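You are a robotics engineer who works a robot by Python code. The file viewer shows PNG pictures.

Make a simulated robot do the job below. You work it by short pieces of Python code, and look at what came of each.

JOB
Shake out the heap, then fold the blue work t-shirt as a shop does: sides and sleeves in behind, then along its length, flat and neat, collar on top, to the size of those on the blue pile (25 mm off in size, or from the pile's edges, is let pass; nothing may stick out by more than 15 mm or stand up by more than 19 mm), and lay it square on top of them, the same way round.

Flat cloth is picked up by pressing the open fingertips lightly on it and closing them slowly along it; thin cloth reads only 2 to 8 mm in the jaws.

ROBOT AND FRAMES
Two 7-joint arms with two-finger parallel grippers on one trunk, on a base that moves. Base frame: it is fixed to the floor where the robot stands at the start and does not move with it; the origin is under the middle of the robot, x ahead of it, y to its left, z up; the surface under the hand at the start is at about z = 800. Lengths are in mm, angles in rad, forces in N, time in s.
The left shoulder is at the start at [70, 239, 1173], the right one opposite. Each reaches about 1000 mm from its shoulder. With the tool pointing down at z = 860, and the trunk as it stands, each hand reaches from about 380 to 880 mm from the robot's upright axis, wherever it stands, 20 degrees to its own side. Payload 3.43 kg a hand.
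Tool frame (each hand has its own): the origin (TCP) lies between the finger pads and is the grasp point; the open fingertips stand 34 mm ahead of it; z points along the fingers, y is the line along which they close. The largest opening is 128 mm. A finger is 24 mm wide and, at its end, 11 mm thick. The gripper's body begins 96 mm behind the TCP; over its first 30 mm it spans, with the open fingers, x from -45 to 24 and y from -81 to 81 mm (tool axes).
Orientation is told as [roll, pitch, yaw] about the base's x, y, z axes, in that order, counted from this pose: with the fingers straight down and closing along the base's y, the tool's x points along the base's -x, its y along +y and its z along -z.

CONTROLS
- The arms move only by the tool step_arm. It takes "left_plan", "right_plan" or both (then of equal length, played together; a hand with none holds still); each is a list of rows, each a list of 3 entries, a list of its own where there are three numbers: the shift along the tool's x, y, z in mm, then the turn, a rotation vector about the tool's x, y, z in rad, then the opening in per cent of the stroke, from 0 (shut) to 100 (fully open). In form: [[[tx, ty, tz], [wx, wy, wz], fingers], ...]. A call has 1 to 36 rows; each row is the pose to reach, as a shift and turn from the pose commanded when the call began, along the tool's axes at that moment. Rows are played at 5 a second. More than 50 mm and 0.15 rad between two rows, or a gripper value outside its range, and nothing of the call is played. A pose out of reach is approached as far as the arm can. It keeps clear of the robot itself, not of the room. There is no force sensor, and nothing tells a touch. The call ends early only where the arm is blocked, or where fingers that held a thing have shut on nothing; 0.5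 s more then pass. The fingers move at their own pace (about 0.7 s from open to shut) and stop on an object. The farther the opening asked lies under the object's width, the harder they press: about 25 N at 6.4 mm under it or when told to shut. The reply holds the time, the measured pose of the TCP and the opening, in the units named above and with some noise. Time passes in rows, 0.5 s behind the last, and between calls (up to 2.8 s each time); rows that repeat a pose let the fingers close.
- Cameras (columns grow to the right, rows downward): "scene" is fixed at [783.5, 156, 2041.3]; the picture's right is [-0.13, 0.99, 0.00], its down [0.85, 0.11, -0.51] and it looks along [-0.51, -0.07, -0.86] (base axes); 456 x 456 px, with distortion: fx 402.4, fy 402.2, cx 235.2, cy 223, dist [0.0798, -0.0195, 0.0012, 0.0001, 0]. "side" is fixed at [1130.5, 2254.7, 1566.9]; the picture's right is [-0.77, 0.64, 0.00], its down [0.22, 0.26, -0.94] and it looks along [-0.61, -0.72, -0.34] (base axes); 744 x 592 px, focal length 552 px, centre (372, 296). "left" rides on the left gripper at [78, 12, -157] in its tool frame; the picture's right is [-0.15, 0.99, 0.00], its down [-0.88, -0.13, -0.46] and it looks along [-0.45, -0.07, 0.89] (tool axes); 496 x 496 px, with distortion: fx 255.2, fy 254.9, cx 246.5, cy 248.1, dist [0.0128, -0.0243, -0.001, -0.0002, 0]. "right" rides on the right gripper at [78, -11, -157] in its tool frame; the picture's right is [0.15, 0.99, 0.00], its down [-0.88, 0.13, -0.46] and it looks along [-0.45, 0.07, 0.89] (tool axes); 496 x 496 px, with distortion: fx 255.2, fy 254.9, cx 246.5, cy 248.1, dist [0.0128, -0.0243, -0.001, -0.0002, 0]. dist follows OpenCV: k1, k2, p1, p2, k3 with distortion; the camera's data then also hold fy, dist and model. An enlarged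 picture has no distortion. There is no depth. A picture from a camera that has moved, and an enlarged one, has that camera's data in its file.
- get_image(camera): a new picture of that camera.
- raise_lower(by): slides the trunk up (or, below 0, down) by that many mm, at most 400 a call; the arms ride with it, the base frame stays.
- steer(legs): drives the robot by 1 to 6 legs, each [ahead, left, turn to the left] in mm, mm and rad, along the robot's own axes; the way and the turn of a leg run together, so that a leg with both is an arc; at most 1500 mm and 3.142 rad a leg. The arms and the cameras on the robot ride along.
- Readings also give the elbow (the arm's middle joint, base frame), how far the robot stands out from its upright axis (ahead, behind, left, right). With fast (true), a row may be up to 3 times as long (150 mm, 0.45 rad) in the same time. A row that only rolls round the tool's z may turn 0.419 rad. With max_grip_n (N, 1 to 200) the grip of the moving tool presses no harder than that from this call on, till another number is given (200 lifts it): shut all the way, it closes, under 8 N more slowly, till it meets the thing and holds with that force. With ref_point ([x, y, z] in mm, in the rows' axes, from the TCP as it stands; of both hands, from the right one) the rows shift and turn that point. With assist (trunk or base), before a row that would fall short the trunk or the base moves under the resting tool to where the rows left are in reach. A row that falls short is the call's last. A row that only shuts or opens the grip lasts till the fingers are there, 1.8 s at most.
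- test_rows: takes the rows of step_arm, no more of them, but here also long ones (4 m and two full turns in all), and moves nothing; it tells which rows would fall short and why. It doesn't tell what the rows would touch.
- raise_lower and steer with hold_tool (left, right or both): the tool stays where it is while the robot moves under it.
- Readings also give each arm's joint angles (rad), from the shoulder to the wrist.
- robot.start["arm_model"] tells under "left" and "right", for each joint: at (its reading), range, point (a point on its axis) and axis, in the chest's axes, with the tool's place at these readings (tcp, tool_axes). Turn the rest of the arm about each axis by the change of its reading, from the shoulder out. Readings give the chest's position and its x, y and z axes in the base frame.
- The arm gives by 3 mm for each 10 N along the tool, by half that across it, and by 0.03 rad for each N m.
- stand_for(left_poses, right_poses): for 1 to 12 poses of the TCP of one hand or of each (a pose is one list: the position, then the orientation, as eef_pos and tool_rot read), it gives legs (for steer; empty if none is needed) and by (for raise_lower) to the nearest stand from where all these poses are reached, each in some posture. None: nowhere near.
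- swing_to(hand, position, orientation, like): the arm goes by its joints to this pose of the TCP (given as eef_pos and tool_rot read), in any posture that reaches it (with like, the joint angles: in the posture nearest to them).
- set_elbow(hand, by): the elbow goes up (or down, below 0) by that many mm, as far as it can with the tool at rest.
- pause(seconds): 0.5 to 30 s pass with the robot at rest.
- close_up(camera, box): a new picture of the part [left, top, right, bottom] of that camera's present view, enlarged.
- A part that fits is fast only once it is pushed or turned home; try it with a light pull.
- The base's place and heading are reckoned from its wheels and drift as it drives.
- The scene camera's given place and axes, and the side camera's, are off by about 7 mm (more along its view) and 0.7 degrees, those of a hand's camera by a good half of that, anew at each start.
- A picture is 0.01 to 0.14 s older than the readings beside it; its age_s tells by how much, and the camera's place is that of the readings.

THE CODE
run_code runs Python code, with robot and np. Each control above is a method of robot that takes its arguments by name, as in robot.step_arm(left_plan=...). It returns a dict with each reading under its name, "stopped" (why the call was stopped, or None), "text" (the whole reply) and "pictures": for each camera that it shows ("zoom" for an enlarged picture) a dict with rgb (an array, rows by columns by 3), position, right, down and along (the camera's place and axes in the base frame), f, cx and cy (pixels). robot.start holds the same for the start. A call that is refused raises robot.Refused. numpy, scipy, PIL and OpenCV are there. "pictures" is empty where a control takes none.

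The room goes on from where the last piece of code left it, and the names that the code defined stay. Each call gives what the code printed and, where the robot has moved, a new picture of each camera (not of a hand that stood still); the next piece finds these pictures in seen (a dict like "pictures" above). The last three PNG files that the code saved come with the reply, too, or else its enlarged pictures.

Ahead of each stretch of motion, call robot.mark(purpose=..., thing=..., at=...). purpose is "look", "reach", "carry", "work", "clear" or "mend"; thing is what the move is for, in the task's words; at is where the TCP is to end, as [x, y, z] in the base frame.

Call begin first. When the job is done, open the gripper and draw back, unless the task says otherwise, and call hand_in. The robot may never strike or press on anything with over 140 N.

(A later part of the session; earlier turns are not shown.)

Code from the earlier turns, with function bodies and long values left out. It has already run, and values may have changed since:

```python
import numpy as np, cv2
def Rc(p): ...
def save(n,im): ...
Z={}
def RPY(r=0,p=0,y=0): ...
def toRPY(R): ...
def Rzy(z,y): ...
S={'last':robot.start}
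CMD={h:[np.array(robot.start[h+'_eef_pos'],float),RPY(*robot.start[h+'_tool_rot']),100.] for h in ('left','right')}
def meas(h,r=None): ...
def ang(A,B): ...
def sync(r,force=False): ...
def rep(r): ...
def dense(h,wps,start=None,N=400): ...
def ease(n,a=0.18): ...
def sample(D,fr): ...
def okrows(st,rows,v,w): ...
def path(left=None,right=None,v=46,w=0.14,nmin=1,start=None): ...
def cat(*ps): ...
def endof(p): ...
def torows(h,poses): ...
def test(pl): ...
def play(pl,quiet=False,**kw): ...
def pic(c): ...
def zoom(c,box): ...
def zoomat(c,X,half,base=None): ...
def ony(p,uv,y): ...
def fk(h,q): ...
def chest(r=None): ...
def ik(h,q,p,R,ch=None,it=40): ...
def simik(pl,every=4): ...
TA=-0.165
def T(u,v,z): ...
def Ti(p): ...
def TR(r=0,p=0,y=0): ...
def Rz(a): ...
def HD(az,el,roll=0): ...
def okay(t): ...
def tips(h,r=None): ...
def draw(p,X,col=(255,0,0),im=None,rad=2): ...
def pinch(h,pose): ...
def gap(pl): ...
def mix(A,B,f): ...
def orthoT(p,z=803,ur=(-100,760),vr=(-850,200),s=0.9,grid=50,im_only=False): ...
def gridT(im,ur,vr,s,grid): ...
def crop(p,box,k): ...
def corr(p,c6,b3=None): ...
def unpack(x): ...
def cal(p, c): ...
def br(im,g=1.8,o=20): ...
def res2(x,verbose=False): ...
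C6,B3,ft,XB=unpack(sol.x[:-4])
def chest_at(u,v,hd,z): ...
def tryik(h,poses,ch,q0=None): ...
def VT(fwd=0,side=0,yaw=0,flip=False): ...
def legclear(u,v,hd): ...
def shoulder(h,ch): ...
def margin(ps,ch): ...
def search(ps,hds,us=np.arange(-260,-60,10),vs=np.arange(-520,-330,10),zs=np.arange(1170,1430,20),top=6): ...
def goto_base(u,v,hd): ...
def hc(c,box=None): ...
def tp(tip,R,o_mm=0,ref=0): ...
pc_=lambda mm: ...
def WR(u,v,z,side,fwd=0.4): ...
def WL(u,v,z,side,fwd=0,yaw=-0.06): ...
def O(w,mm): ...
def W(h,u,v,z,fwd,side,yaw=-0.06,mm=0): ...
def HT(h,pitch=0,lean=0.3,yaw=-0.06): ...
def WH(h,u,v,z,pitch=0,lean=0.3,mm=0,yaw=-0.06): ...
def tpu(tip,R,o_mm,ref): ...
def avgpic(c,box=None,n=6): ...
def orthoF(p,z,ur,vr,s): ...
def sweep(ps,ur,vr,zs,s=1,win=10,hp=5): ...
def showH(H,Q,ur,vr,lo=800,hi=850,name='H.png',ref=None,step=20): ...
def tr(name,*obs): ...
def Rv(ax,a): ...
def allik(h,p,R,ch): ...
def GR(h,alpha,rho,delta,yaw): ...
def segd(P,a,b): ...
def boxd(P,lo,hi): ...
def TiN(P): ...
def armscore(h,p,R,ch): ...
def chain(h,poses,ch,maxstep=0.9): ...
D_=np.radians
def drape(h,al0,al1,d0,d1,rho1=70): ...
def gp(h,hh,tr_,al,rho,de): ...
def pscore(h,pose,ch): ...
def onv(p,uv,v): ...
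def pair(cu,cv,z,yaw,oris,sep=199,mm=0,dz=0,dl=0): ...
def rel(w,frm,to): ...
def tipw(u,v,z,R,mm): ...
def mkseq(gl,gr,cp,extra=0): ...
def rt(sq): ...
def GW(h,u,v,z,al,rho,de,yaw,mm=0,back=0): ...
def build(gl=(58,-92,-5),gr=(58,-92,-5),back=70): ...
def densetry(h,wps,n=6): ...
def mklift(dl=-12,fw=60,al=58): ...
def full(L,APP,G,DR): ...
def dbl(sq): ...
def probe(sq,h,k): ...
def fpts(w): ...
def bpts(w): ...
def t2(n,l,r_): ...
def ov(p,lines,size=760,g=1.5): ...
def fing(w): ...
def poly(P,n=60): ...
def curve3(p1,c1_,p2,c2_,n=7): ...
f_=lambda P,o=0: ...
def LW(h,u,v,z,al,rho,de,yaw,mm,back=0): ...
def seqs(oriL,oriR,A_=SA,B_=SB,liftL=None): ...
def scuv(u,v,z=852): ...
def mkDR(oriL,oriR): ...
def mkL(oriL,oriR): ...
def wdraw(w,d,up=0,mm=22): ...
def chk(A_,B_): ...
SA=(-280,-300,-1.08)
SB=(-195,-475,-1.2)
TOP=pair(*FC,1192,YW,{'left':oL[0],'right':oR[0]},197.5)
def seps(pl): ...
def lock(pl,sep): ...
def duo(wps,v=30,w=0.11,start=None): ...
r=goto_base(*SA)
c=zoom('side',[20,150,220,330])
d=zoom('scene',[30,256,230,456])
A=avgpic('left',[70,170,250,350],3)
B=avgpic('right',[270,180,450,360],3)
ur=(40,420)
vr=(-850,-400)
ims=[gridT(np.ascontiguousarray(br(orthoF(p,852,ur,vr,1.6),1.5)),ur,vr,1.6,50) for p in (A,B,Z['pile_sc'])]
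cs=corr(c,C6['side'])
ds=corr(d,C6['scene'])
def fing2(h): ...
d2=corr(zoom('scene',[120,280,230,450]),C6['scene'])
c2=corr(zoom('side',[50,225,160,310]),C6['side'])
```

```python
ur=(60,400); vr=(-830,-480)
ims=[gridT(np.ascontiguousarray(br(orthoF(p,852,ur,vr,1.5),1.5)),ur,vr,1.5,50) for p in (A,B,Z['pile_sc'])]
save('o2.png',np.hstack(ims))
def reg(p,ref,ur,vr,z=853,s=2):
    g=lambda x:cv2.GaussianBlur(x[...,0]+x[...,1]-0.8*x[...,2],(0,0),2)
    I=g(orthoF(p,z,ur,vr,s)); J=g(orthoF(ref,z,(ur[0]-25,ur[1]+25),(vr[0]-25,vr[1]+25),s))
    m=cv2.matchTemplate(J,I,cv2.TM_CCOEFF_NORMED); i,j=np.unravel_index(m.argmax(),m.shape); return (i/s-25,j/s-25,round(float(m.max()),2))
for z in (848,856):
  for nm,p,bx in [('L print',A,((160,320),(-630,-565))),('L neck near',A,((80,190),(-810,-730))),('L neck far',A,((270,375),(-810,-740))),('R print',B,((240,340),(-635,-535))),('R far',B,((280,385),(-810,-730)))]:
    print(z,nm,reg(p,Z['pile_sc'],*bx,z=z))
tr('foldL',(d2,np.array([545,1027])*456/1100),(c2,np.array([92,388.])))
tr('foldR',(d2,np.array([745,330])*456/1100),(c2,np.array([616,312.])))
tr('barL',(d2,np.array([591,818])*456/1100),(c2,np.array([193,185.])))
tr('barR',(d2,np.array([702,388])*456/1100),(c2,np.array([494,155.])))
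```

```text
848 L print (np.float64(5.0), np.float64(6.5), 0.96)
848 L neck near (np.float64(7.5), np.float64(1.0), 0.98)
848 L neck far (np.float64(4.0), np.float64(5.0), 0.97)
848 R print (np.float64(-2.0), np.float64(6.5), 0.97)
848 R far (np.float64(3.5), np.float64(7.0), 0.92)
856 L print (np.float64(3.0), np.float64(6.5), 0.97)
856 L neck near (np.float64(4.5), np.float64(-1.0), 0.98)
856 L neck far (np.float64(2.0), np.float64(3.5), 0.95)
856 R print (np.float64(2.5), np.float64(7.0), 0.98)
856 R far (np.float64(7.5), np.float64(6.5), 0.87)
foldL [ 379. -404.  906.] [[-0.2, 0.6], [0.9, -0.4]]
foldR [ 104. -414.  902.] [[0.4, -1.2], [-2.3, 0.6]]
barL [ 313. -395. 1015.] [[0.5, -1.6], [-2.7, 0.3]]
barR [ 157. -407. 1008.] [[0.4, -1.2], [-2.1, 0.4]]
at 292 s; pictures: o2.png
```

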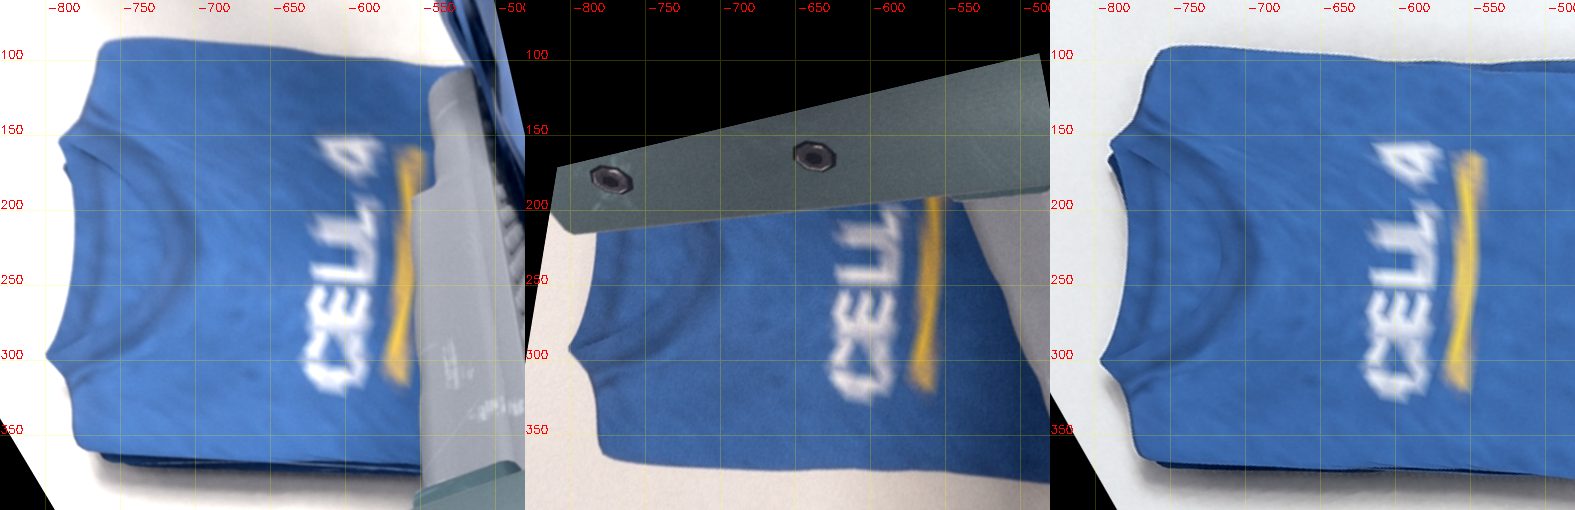

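```python
d2=corr(zoom('scene',[130,290,220,450]),C6['scene']); c2=corr(zoom('side',[50,225,160,310]),C6['side'])
ref=[([T(111,-440,857),T(378,-457,857)],(255,0,0)),([T(111,-440,900),T(378,-457,900)],(0,255,0)),([T(111,-420,900),T(378,-437,900)],(255,255,0)),([T(111,-400,900),T(378,-417,900)],(255,0,255))]
save('b_sc.png',ov(d2,ref,1000)); save('b_side.png',ov(c2,ref,744,1.8))
a=hc('left',[170,20,350,340]); b=hc('right',[170,20,350,340])
save('b_hands.png',np.hstack([ov(a,ref,700),ov(b,ref,700,1.8)]))
```

```text
at 292 s; pictures: b_sc.png, b_side.png, b_hands.png
```

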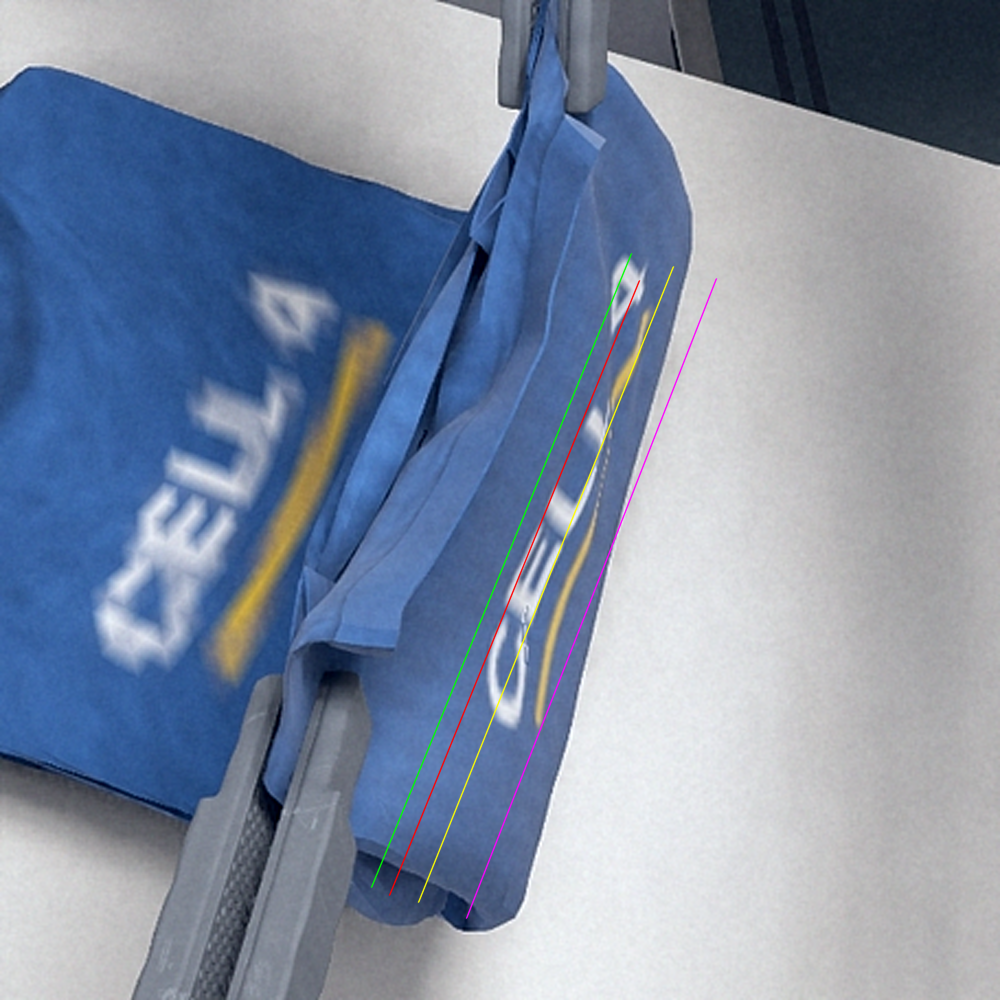

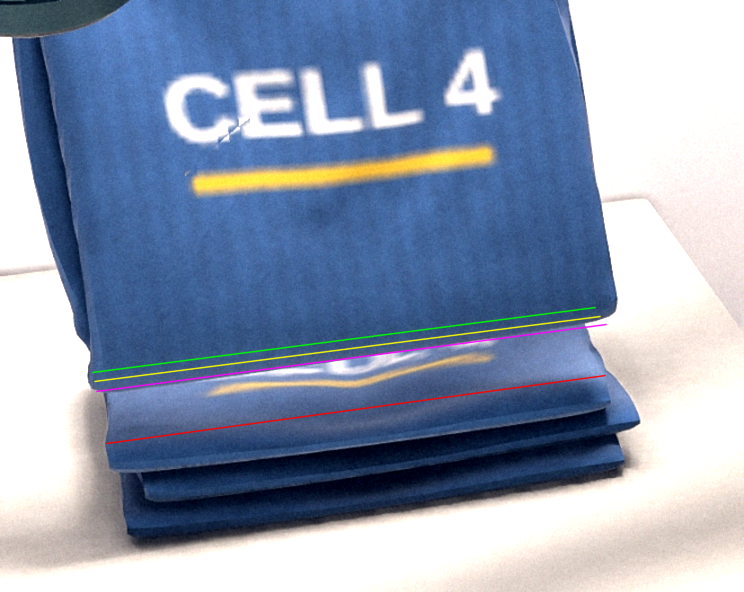

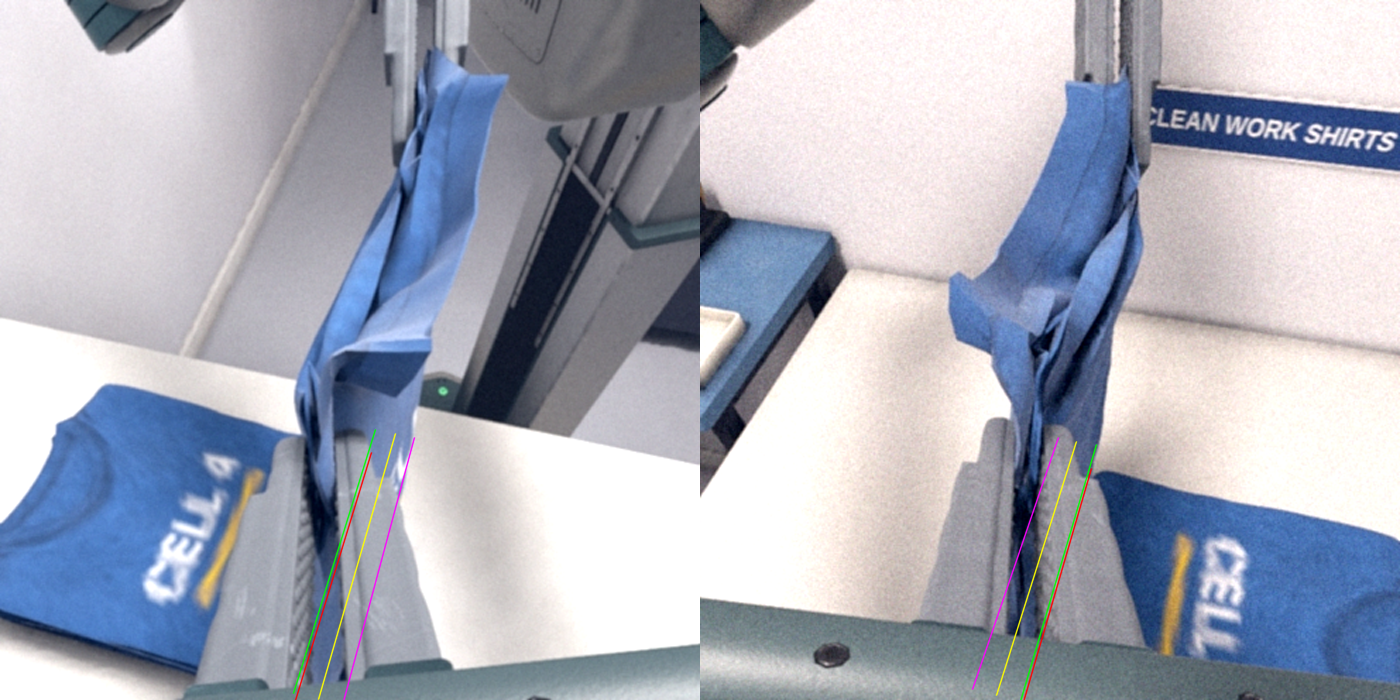

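```python
def pairv(cu,cv,z,yaw,line,oris,sep=197.5,mm=0,dz=0):
    "as pair, but the line between the tips has its own heading"
    l=np.array([-np.sin(line),np.cos(line)])
    return {h:GW(h,cu+sg*l[0]*sep/2,cv+sg*l[1]*sep/2,z+sg*dz/2,*oris[h],yaw,mm) for h,sg in (('left',1),('right',-1))}
H90=-np.pi/2
def stage(cu,cv,z,yawd,lined,ol,or_,**k): return pairv(cu,cv,z,H90+D_(yawd),H90+D_(lined),{'left':ol,'right':or_},**k)
S1=stage(239.5,-458,1149,-7.9,-7.9,(57,8,20),(57,8,-10),dz=-2)
S2=[stage(238,-498,1143,-7,-7,(57,18,22),(57,18,-5),dz=-1),stage(235,-553,1110,-5.5,-5.8,(57,30,24),(57,30,2))]
S3=[stage(232,-600,1060,-4.2,-4.8,(58,40,25),(58,40,7)),stage(229.5,-640,1008,-3.4,-4.3,(58,48,26),(58,48,11))]
S4=[stage(225,-703,928,-2.8,-4,(58,63,28),(58,63,20)),stage(221.5,-737,880,-2.6,-3.9,(59,74,27),(59,74,24))]
c1_=chest(); cB=chest_at(*SB,1275)
print(rt({h:[w[h] for w in [S1]+S2+S3]+[rel(w[h],cB,c1_) for w in S3[-1:]+S4]+[rel(wdraw(S4[-1][h],60),cB,c1_)] for h in CMD}))
pl=lock(duo([S1],v=10,w=0.04),197.5); t=test(pl)
def looks():
    d2=corr(zoom('scene',[60,280,230,450]),C6['scene']); c2=corr(zoom('side',[50,235,160,315]),C6['side'])
    ref=[([T(111,-440,857),T(378,-457,857)],(255,0,0))]
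    save('b_sc.png',ov(d2,ref,1000)); save('b_side.png',ov(c2,[],744,1.8)); return d2,c2
if okay(t):
    robot.mark(purpose='carry',thing='blue work t-shirt, folded: onto the blue pile',at=S4[-1]['left'][0].tolist())
    r=play(pl); d2,c2=looks()
```

```text
every row is in reach
n 6 every row is in reach
t 293.9 stopped None
  left [ 712.3  -65.5 1168. ] [0.22, 0.93, 0.22] open 8.7 q [0.99, 1.3, -0.69, 1.44, -0.76, 2.0, -1.36] elb [777.0, 232.0, 1221.0]
  right [ 467.8   -4.1 1167.8] [-0.26, 1.0, 2.8] open 8.4 q [1.2, -0.21, -1.31, 2.34, -2.58, 1.62, 1.18] elb [140.0, -265.0, 1134.0]
at 294 s; pictures: scene, right, left, side, b_sc.png, b_side.png
```

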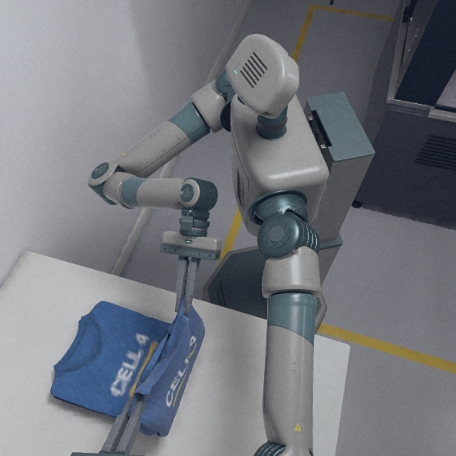

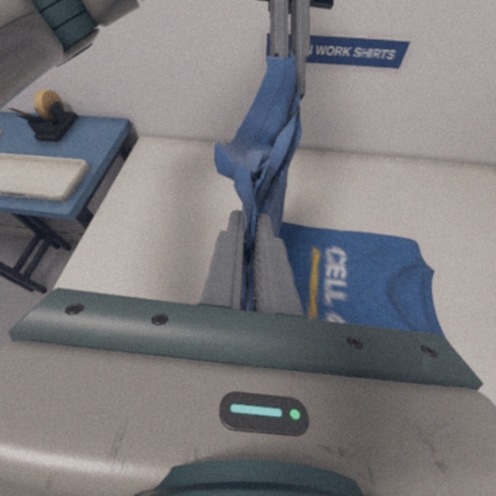

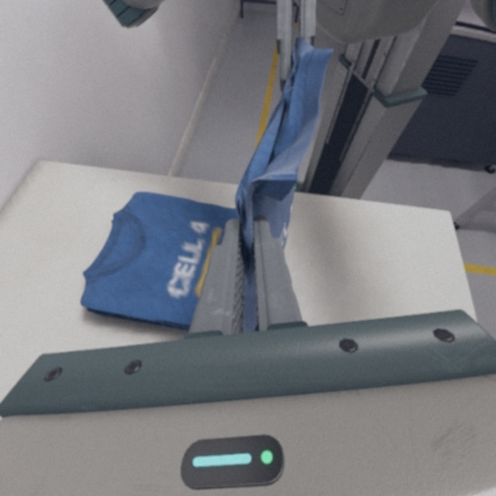

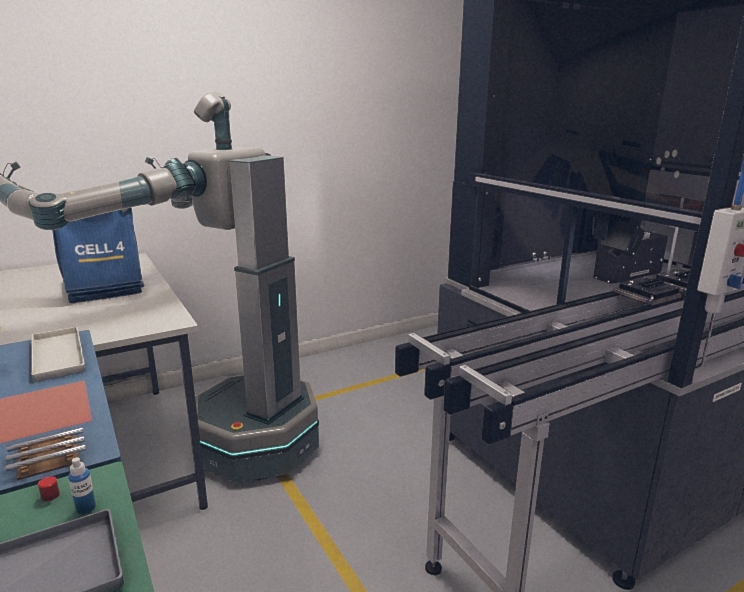

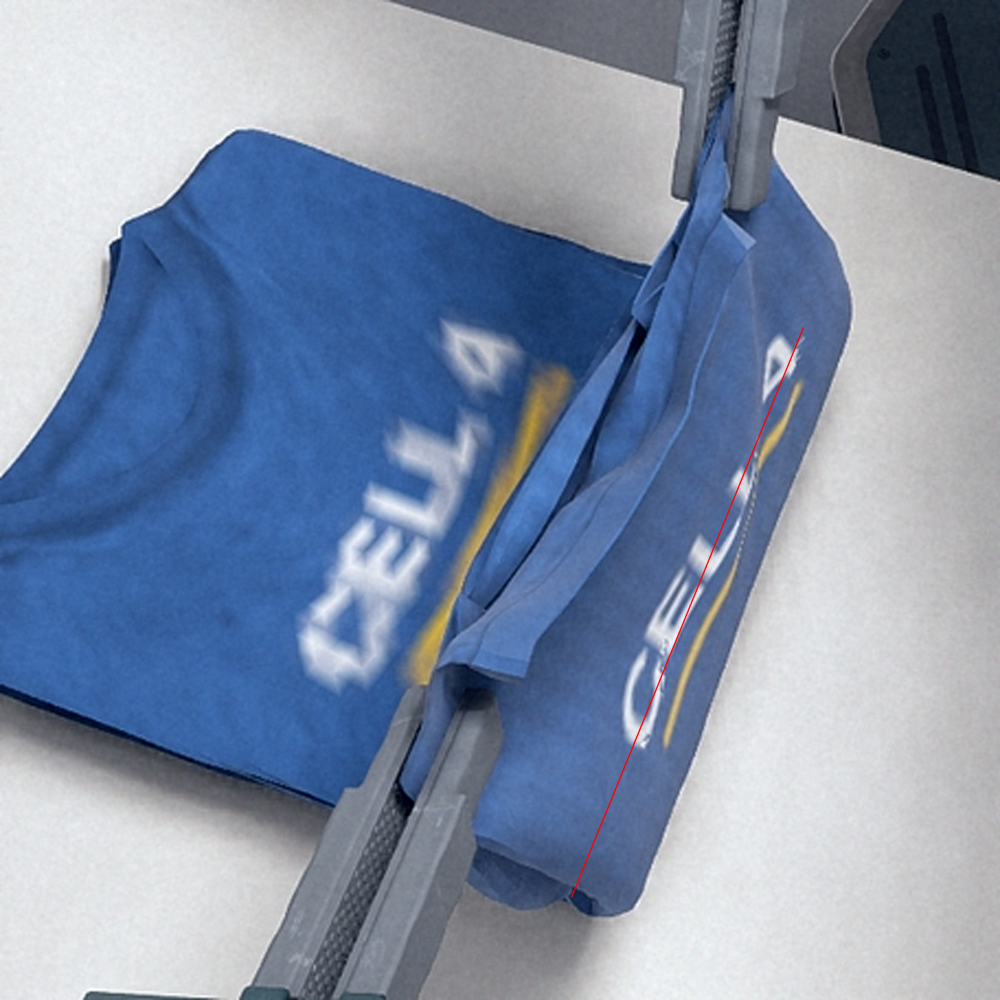

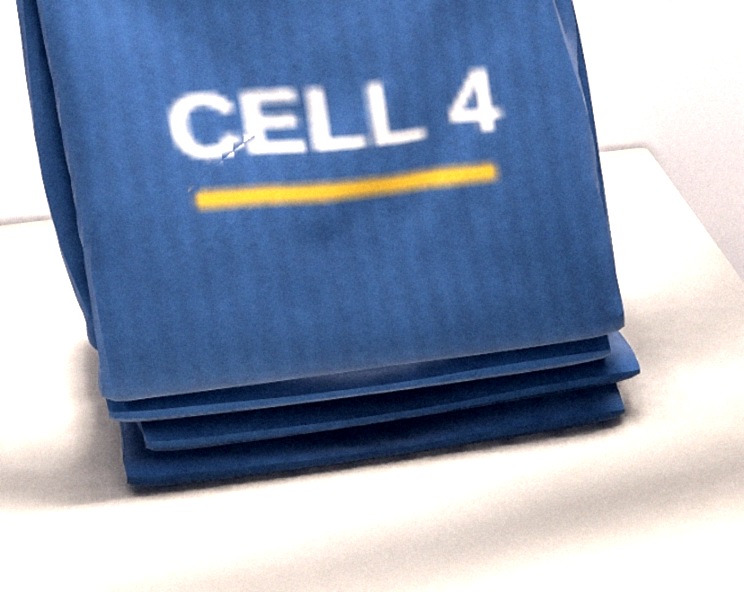

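```python
tr('foldL',(d2,np.array([612,914])*0.456),(c2,np.array([101,398.])))
tr('foldR',(d2,np.array([848,325])*0.456),(c2,np.array([623,327.])))
S2=[stage(238.5,-475,1144,-7.6,-7.6,(57,12,21),(57,12,-8),dz=-2),stage(237.5,-503,1135,-7,-7,(57,19,22),(57,19,-5),dz=-1.5),stage(235,-553,1104,-5.5,-5.8,(57,30,24),(57,30,2),dz=-1)]
pl=lock(duo(S2,v=12,w=0.05),197.5); t=test(pl)
if okay(t):
    r=play(pl); d2,c2=looks()
```

```text
foldL [ 380. -436.  860.] [[-0.4, 1.0], [1.8, -0.5]]
foldR [ 104. -418.  860.] [[0.1, -0.3], [-0.7, 0.0]]
n 11 every row is in reach
t 296.8 stopped None
  left [ 691.2 -159.8 1125.7] [0.62, 0.66, 0.62] open 8.7 q [1.31, 1.07, -1.11, 1.25, -0.89, 2.01, -1.08] elb [767.0, 123.0, 1228.0]
  right [ 446.1 -102.8 1121.5] [-0.8, 0.8, 2.21] open 8.4 q [0.98, 0.06, -1.17, 2.31, -2.52, 1.35, 1.22] elb [20.0, -281.0, 1046.0]
at 297 s; pictures: scene, right, left, side, b_sc.png, b_side.png
```

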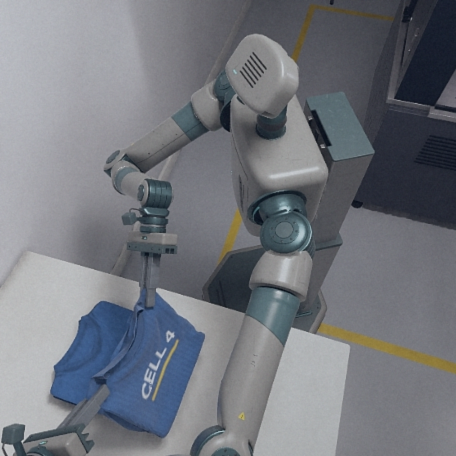

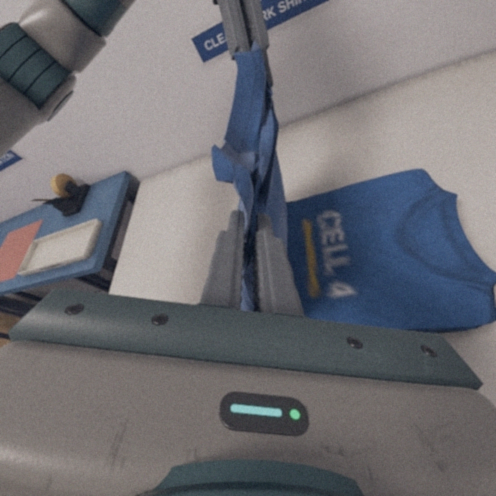

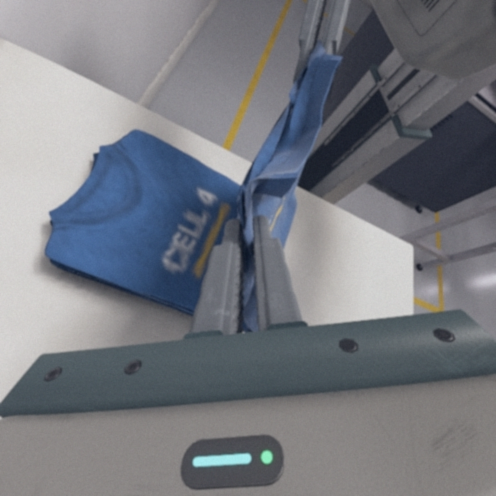

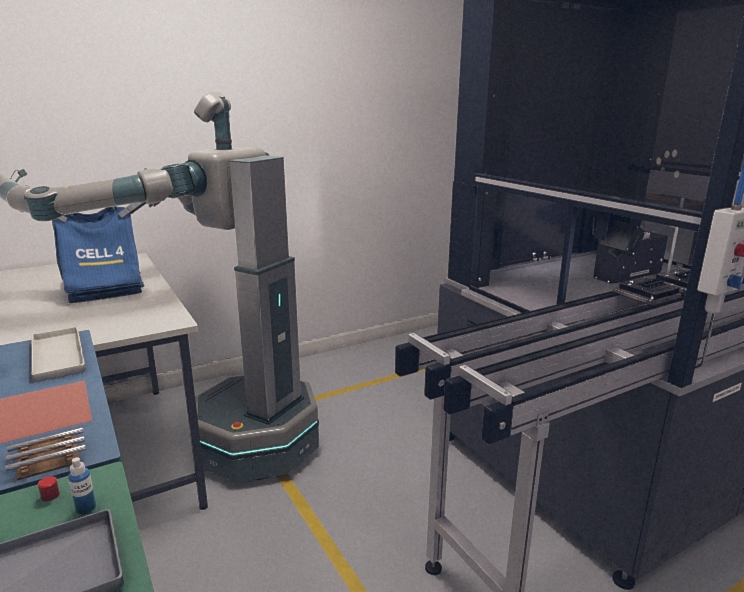

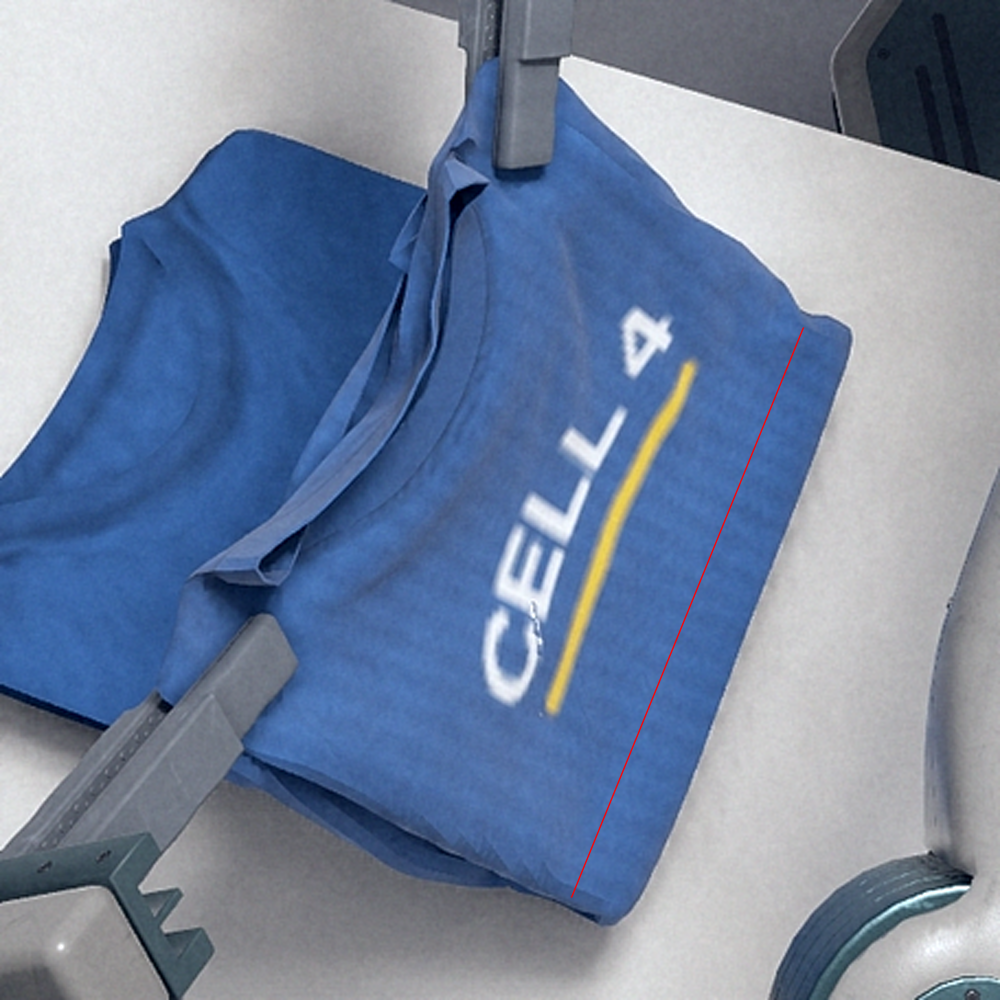

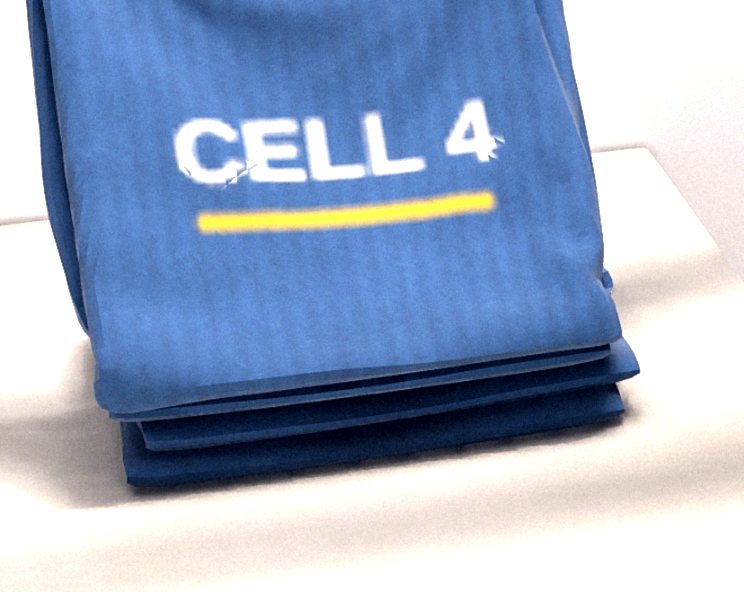

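```python
tr('foldL',(d2,np.array([622,917])*0.456),(c2,np.array([100,402.])))
tr('foldR',(d2,np.array([850,333])*0.456),(c2,np.array([620,335.])))
S3=[stage(233.5,-590,1094,-4.5,-5.0,(58,36,25),(58,36,5),dz=-0.5),stage(232,-622,1074,-3.8,-4.5,(58,42,26),(58,42,8))]
pl=lock(duo(S3,v=12,w=0.05),197.5); t=test(pl)
if okay(t):
    r=play(pl); d2,c2=looks()
```

```text
foldL [ 381. -432.  859.] [[-0.6, 1.6], [2.8, -0.7]]
foldR [ 107. -416.  856.] [[0.1, -0.3], [-0.6, -0.0]]
n 8 every row is in reach
t 303.0 stopped None
  left [ 677.1 -227.4 1095.8] [0.75, 0.49, 0.76] open 8.7 q [1.44, 0.88, -1.38, 1.0, -0.89, 2.01, -1.02] elb [740.0, 39.0, 1243.0]
  right [ 431.  -173.6 1090.7] [-0.95, 0.62, 2.04] open 8.4 q [0.89, 0.21, -1.06, 2.21, -2.36, 1.17, 1.18] elb [-47.0, -280.0, 1020.0]
at 303 s; pictures: scene, right, left, side, b_sc.png, b_side.png
```

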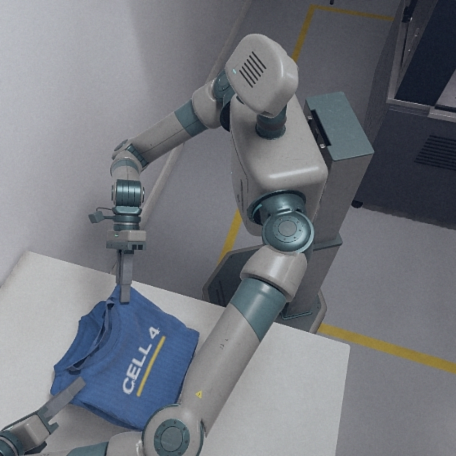

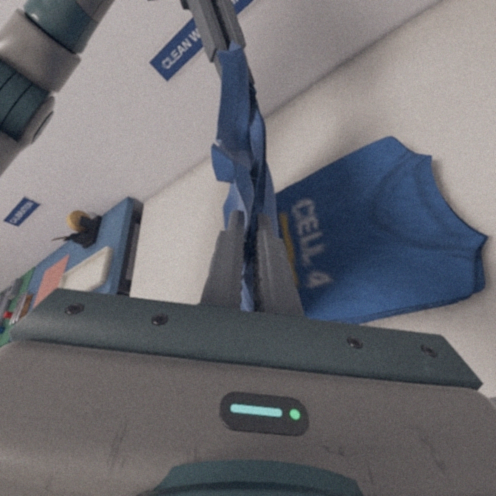

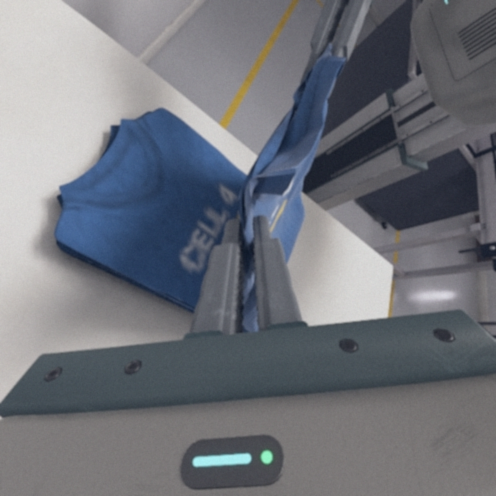

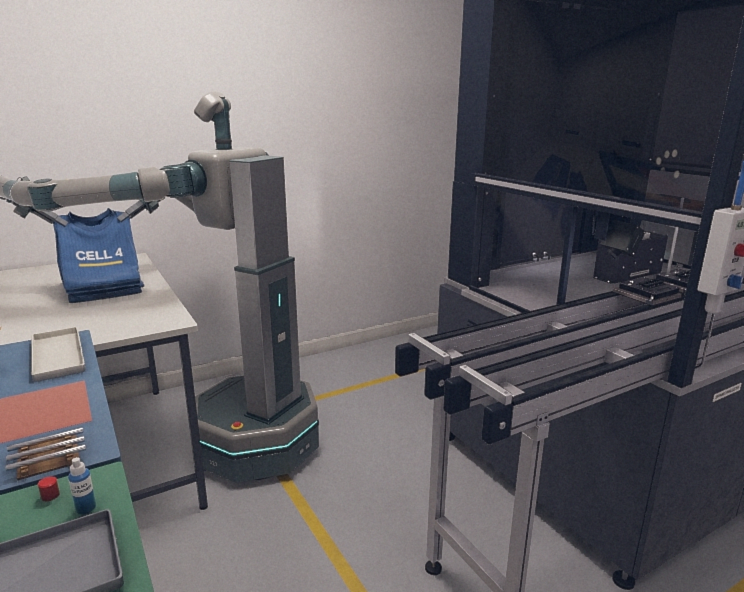

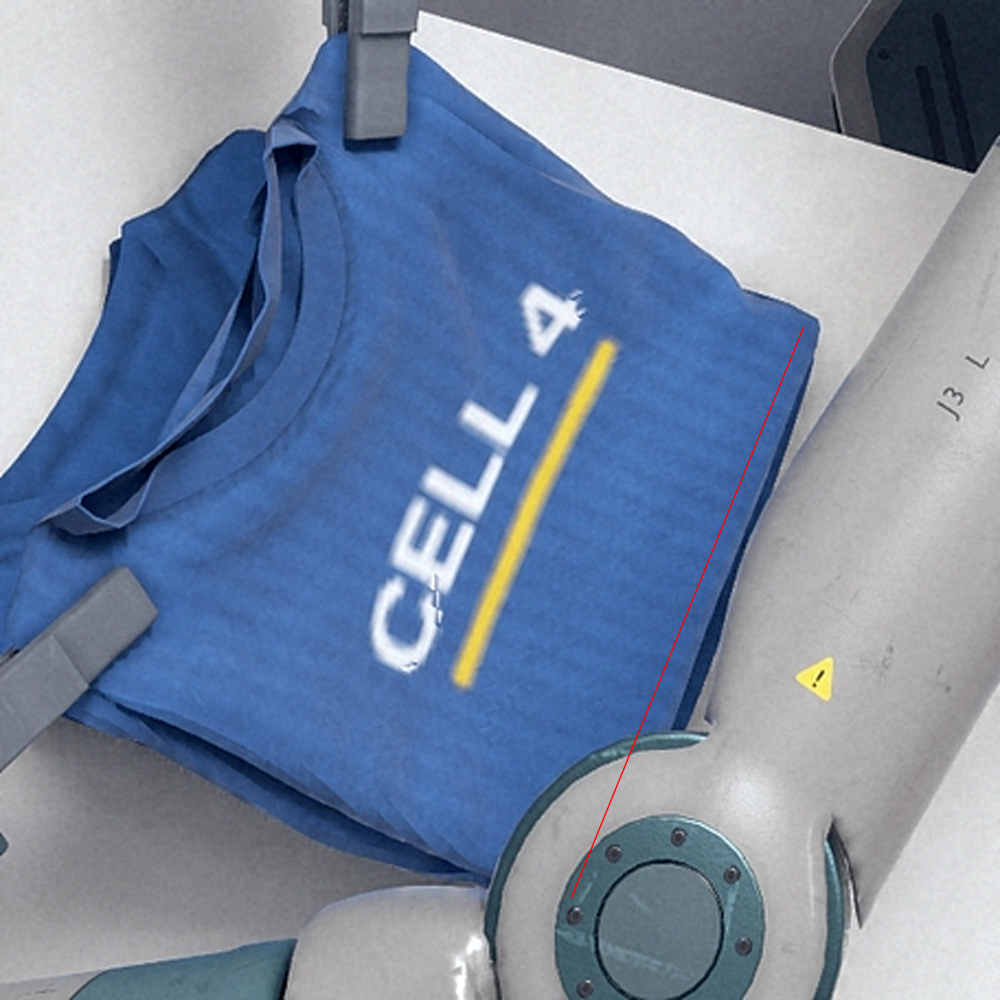

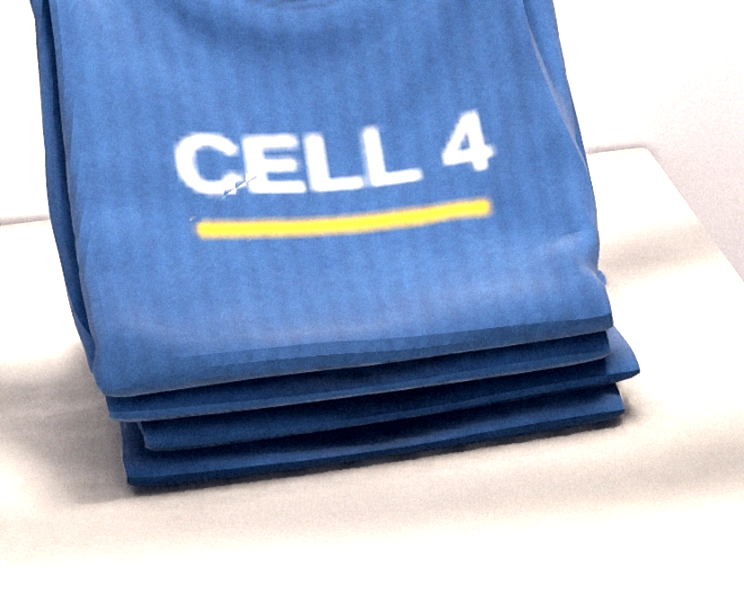

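```python
tr('foldR',(d2,np.array([819,322])*0.456),(c2,np.array([612,320.])))
S3b=stage(230,-650,1012,-3.2,-4.2,(58,50,27),(58,50,12))
pl=lock(duo([S3b],v=16,w=0.05),197.5); t=test(pl)
c1_=chest(); x,y,th=S['last']['robot x, y, heading']; cur=np.r_[Ti(np.r_[x,y,0])[:2],th-TA]
mids=[chest_at(*(cur+(np.array(SB)-cur)*f),1275) for f in (0.25,0.5,0.75,1)]
print([round(legclear(*(cur+(np.array(SB)-cur)*f))) for f in (0,0.25,0.5,0.75,1)])
print(rt({h:[S3b[h]]+[rel(S3b[h],m,c1_) for m in mids]+[rel(w[h],mids[-1],c1_) for w in S4]+[rel(wdraw(S4[-1][h],65),mids[-1],c1_)] for h in CMD}))
if okay(t):
    r=play(pl); d2,c2=looks()
```

```text
foldR [ 108. -432.  862.] [[-0.1, 0.1], [0.1, -0.3]]
n 5 every row is in reach
[90, 88, 91, 128, 162]
every row is in reach
t 305.0 stopped None
  left [ 670.1 -256.4 1034.2] [0.81, 0.37, 0.81] open 8.7 q [1.44, 0.73, -1.56, 0.78, -0.89, 2.0, -1.08] elb [708.0, -16.0, 1232.0]
  right [ 423.6 -202.8 1028.8] [-1.0, 0.48, 1.97] open 8.4 q [0.79, 0.28, -1.05, 2.1, -2.28, 1.02, 1.11] elb [-86.0, -261.0, 992.0]
at 305 s; pictures: scene, right, left, side, b_sc.png, b_side.png
```

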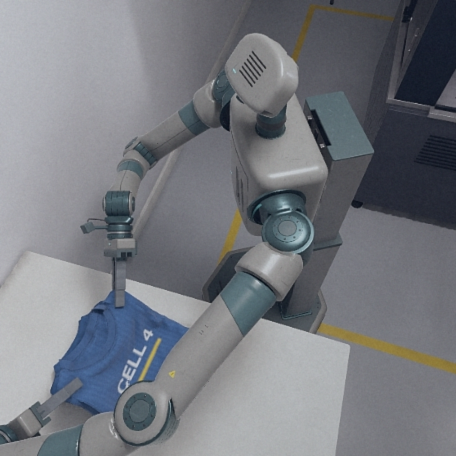

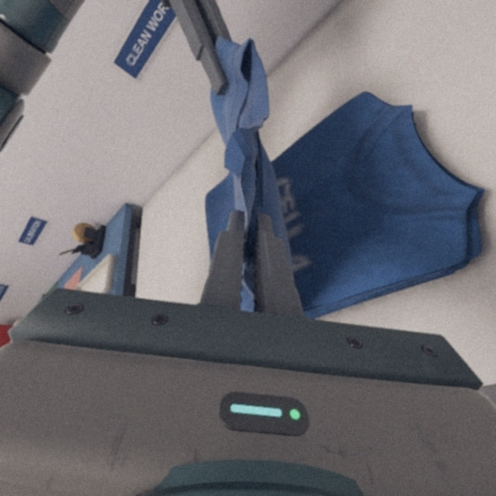

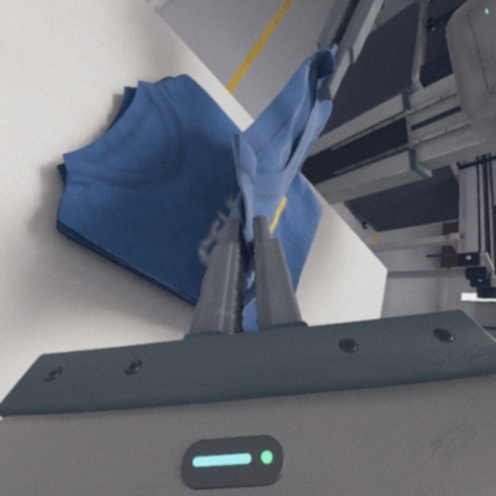

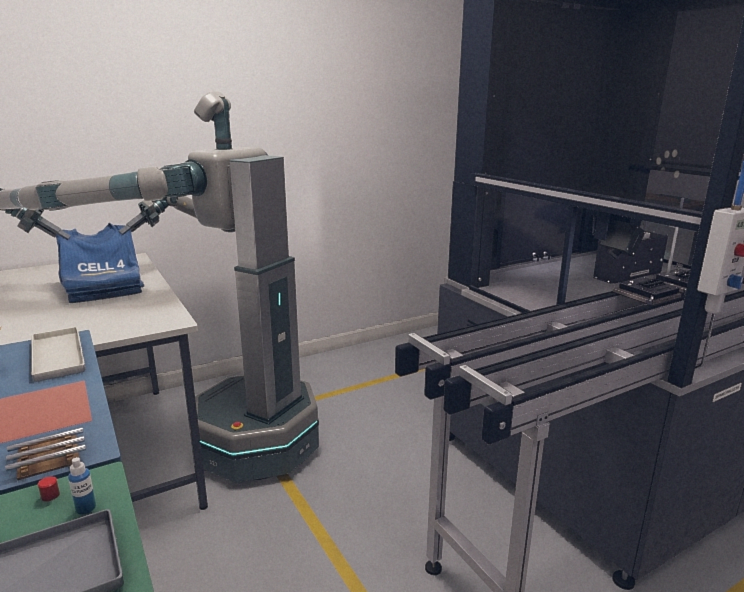

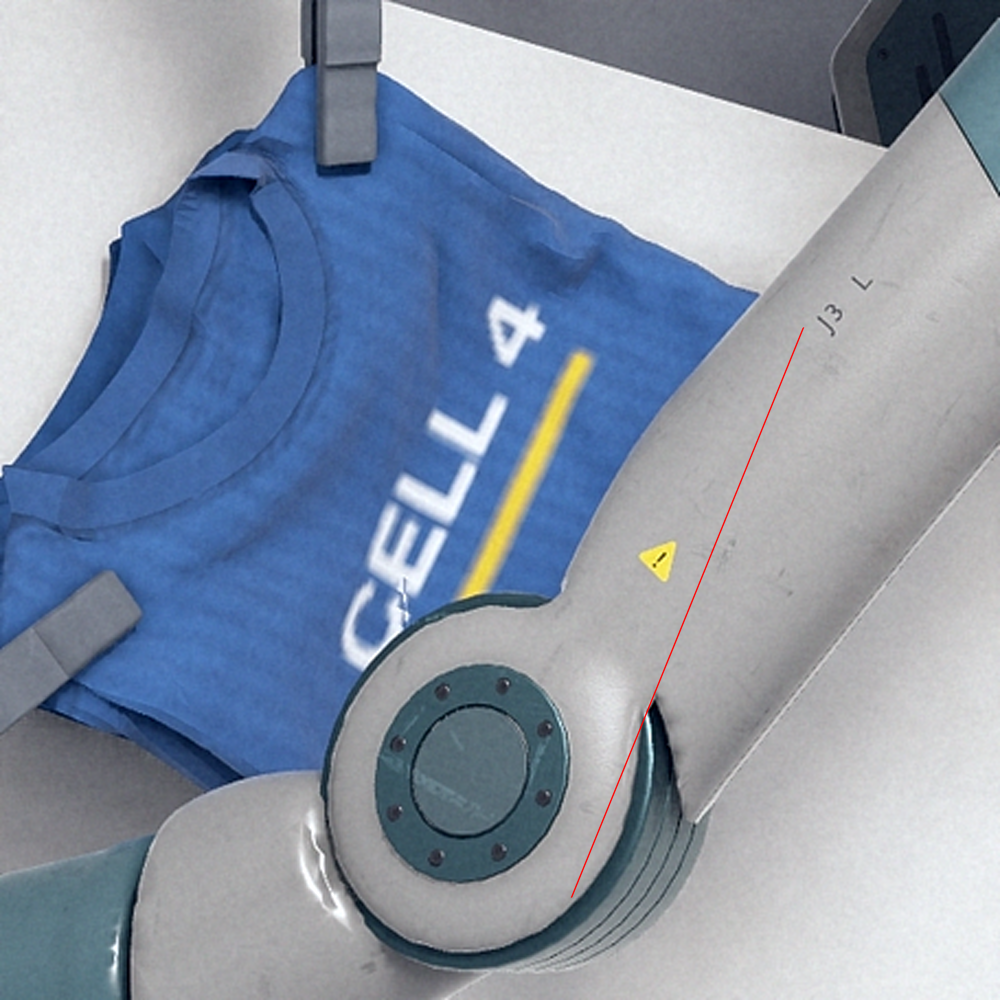

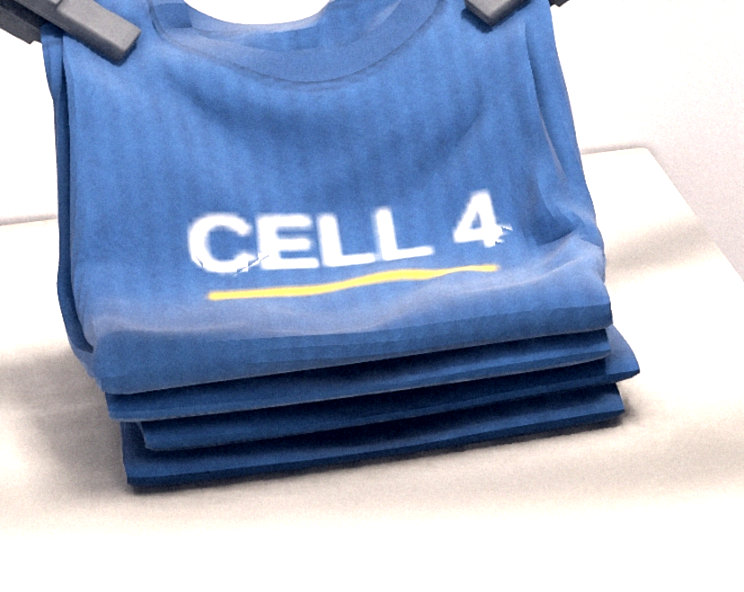

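```python
def goto_base2(u,v,hd,**kw):
    x,y,th=S['last']['robot x, y, heading']; tgt=T(u,v,0)[:2]-np.array([x,y]); dth=TA+hd-th
    k=np.sinc(dth/2/np.pi); leg=(Rz(-(th+dth/2))[:2,:2]@tgt)/k
    r=robot.steer(legs=[[float(leg[0]),float(leg[1]),float(dth)]],**kw); sync(r,True)
    print('base',Ti(np.r_[r['robot x, y, heading'][:2],0]),r['robot x, y, heading'][2]-TA,r['stopped']); return r
A0=avgpic('left',None,3); B0=avgpic('right',None,3)
r=goto_base2(*SB,hold_tool='both'); rep(r)
for h in CMD: p,R=meas(h); print(h,Ti(p+34*R[:,2]).round(1),Ti(S3b[h][0]+34*S3b[h][1][:,2]).round(1))
A=avgpic('left',None,3); B=avgpic('right',None,3)
for nm,p,p0,bx in [('L near',A,A0,((80,190),(-810,-730))),('L far',A,A0,((270,385),(-810,-740))),('R far',B,B0,((270,385),(-810,-730))),('R near',B,B0,((100,200),(-810,-740)))]:
    print(nm,'before',reg(p0,Z['pile_sc'],*bx,z=850),'after',reg(p,Z['pile_sc'],*bx,z=850),'rel',reg(p,p0,*bx,z=850))
d2,c2=looks()
```

```text
base [-196.94 -473.88    0.  ] -1.206 None
t 310.2 stopped None
  left [ 668.1 -252.9 1033.8] [0.82, 0.37, 0.82] open 8.7 q [1.29, 1.44, -1.5, 1.75, -0.82, 1.68, -0.84] elb [835.0, 5.9, 1254.0]
  right [ 422.9 -199.6 1028.6] [-1.0, 0.48, 1.97] open 8.4 q [0.58, 0.08, -1.28, 2.45, -2.66, 1.33, 1.34] elb [-18.0, -334.0, 922.0]
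left [ 326.  -653.3 1012.2] [ 328.5 -657.2 1012. ]
right [ 129.4 -639.6 1012.4] [ 131.5 -642.8 1012. ]
L near before (np.float64(3.5), np.float64(8.0), 0.92) after (np.float64(6.0), np.float64(6.0), 0.91) rel (np.float64(2.0), np.float64(-2.0), 0.99)
L far before (np.float64(-1.5), np.float64(12.5), 0.94) after (np.float64(-1.0), np.float64(10.5), 0.95) rel (np.float64(1.0), np.float64(-2.0), 0.99)
R far before (np.float64(7.0), np.float64(10.0), 0.92) after (np.float64(6.5), np.float64(9.0), 0.91) rel (np.float64(0.5), np.float64(-1.5), 1.0)
R near before (np.float64(19.0), np.float64(12.0), 0.7) after (np.float64(20.0), np.float64(10.5), 0.68) rel (np.float64(0.5), np.float64(-2.0), 1.0)
at 311 s; pictures: scene, right, left, side, b_sc.png, b_side.png
```

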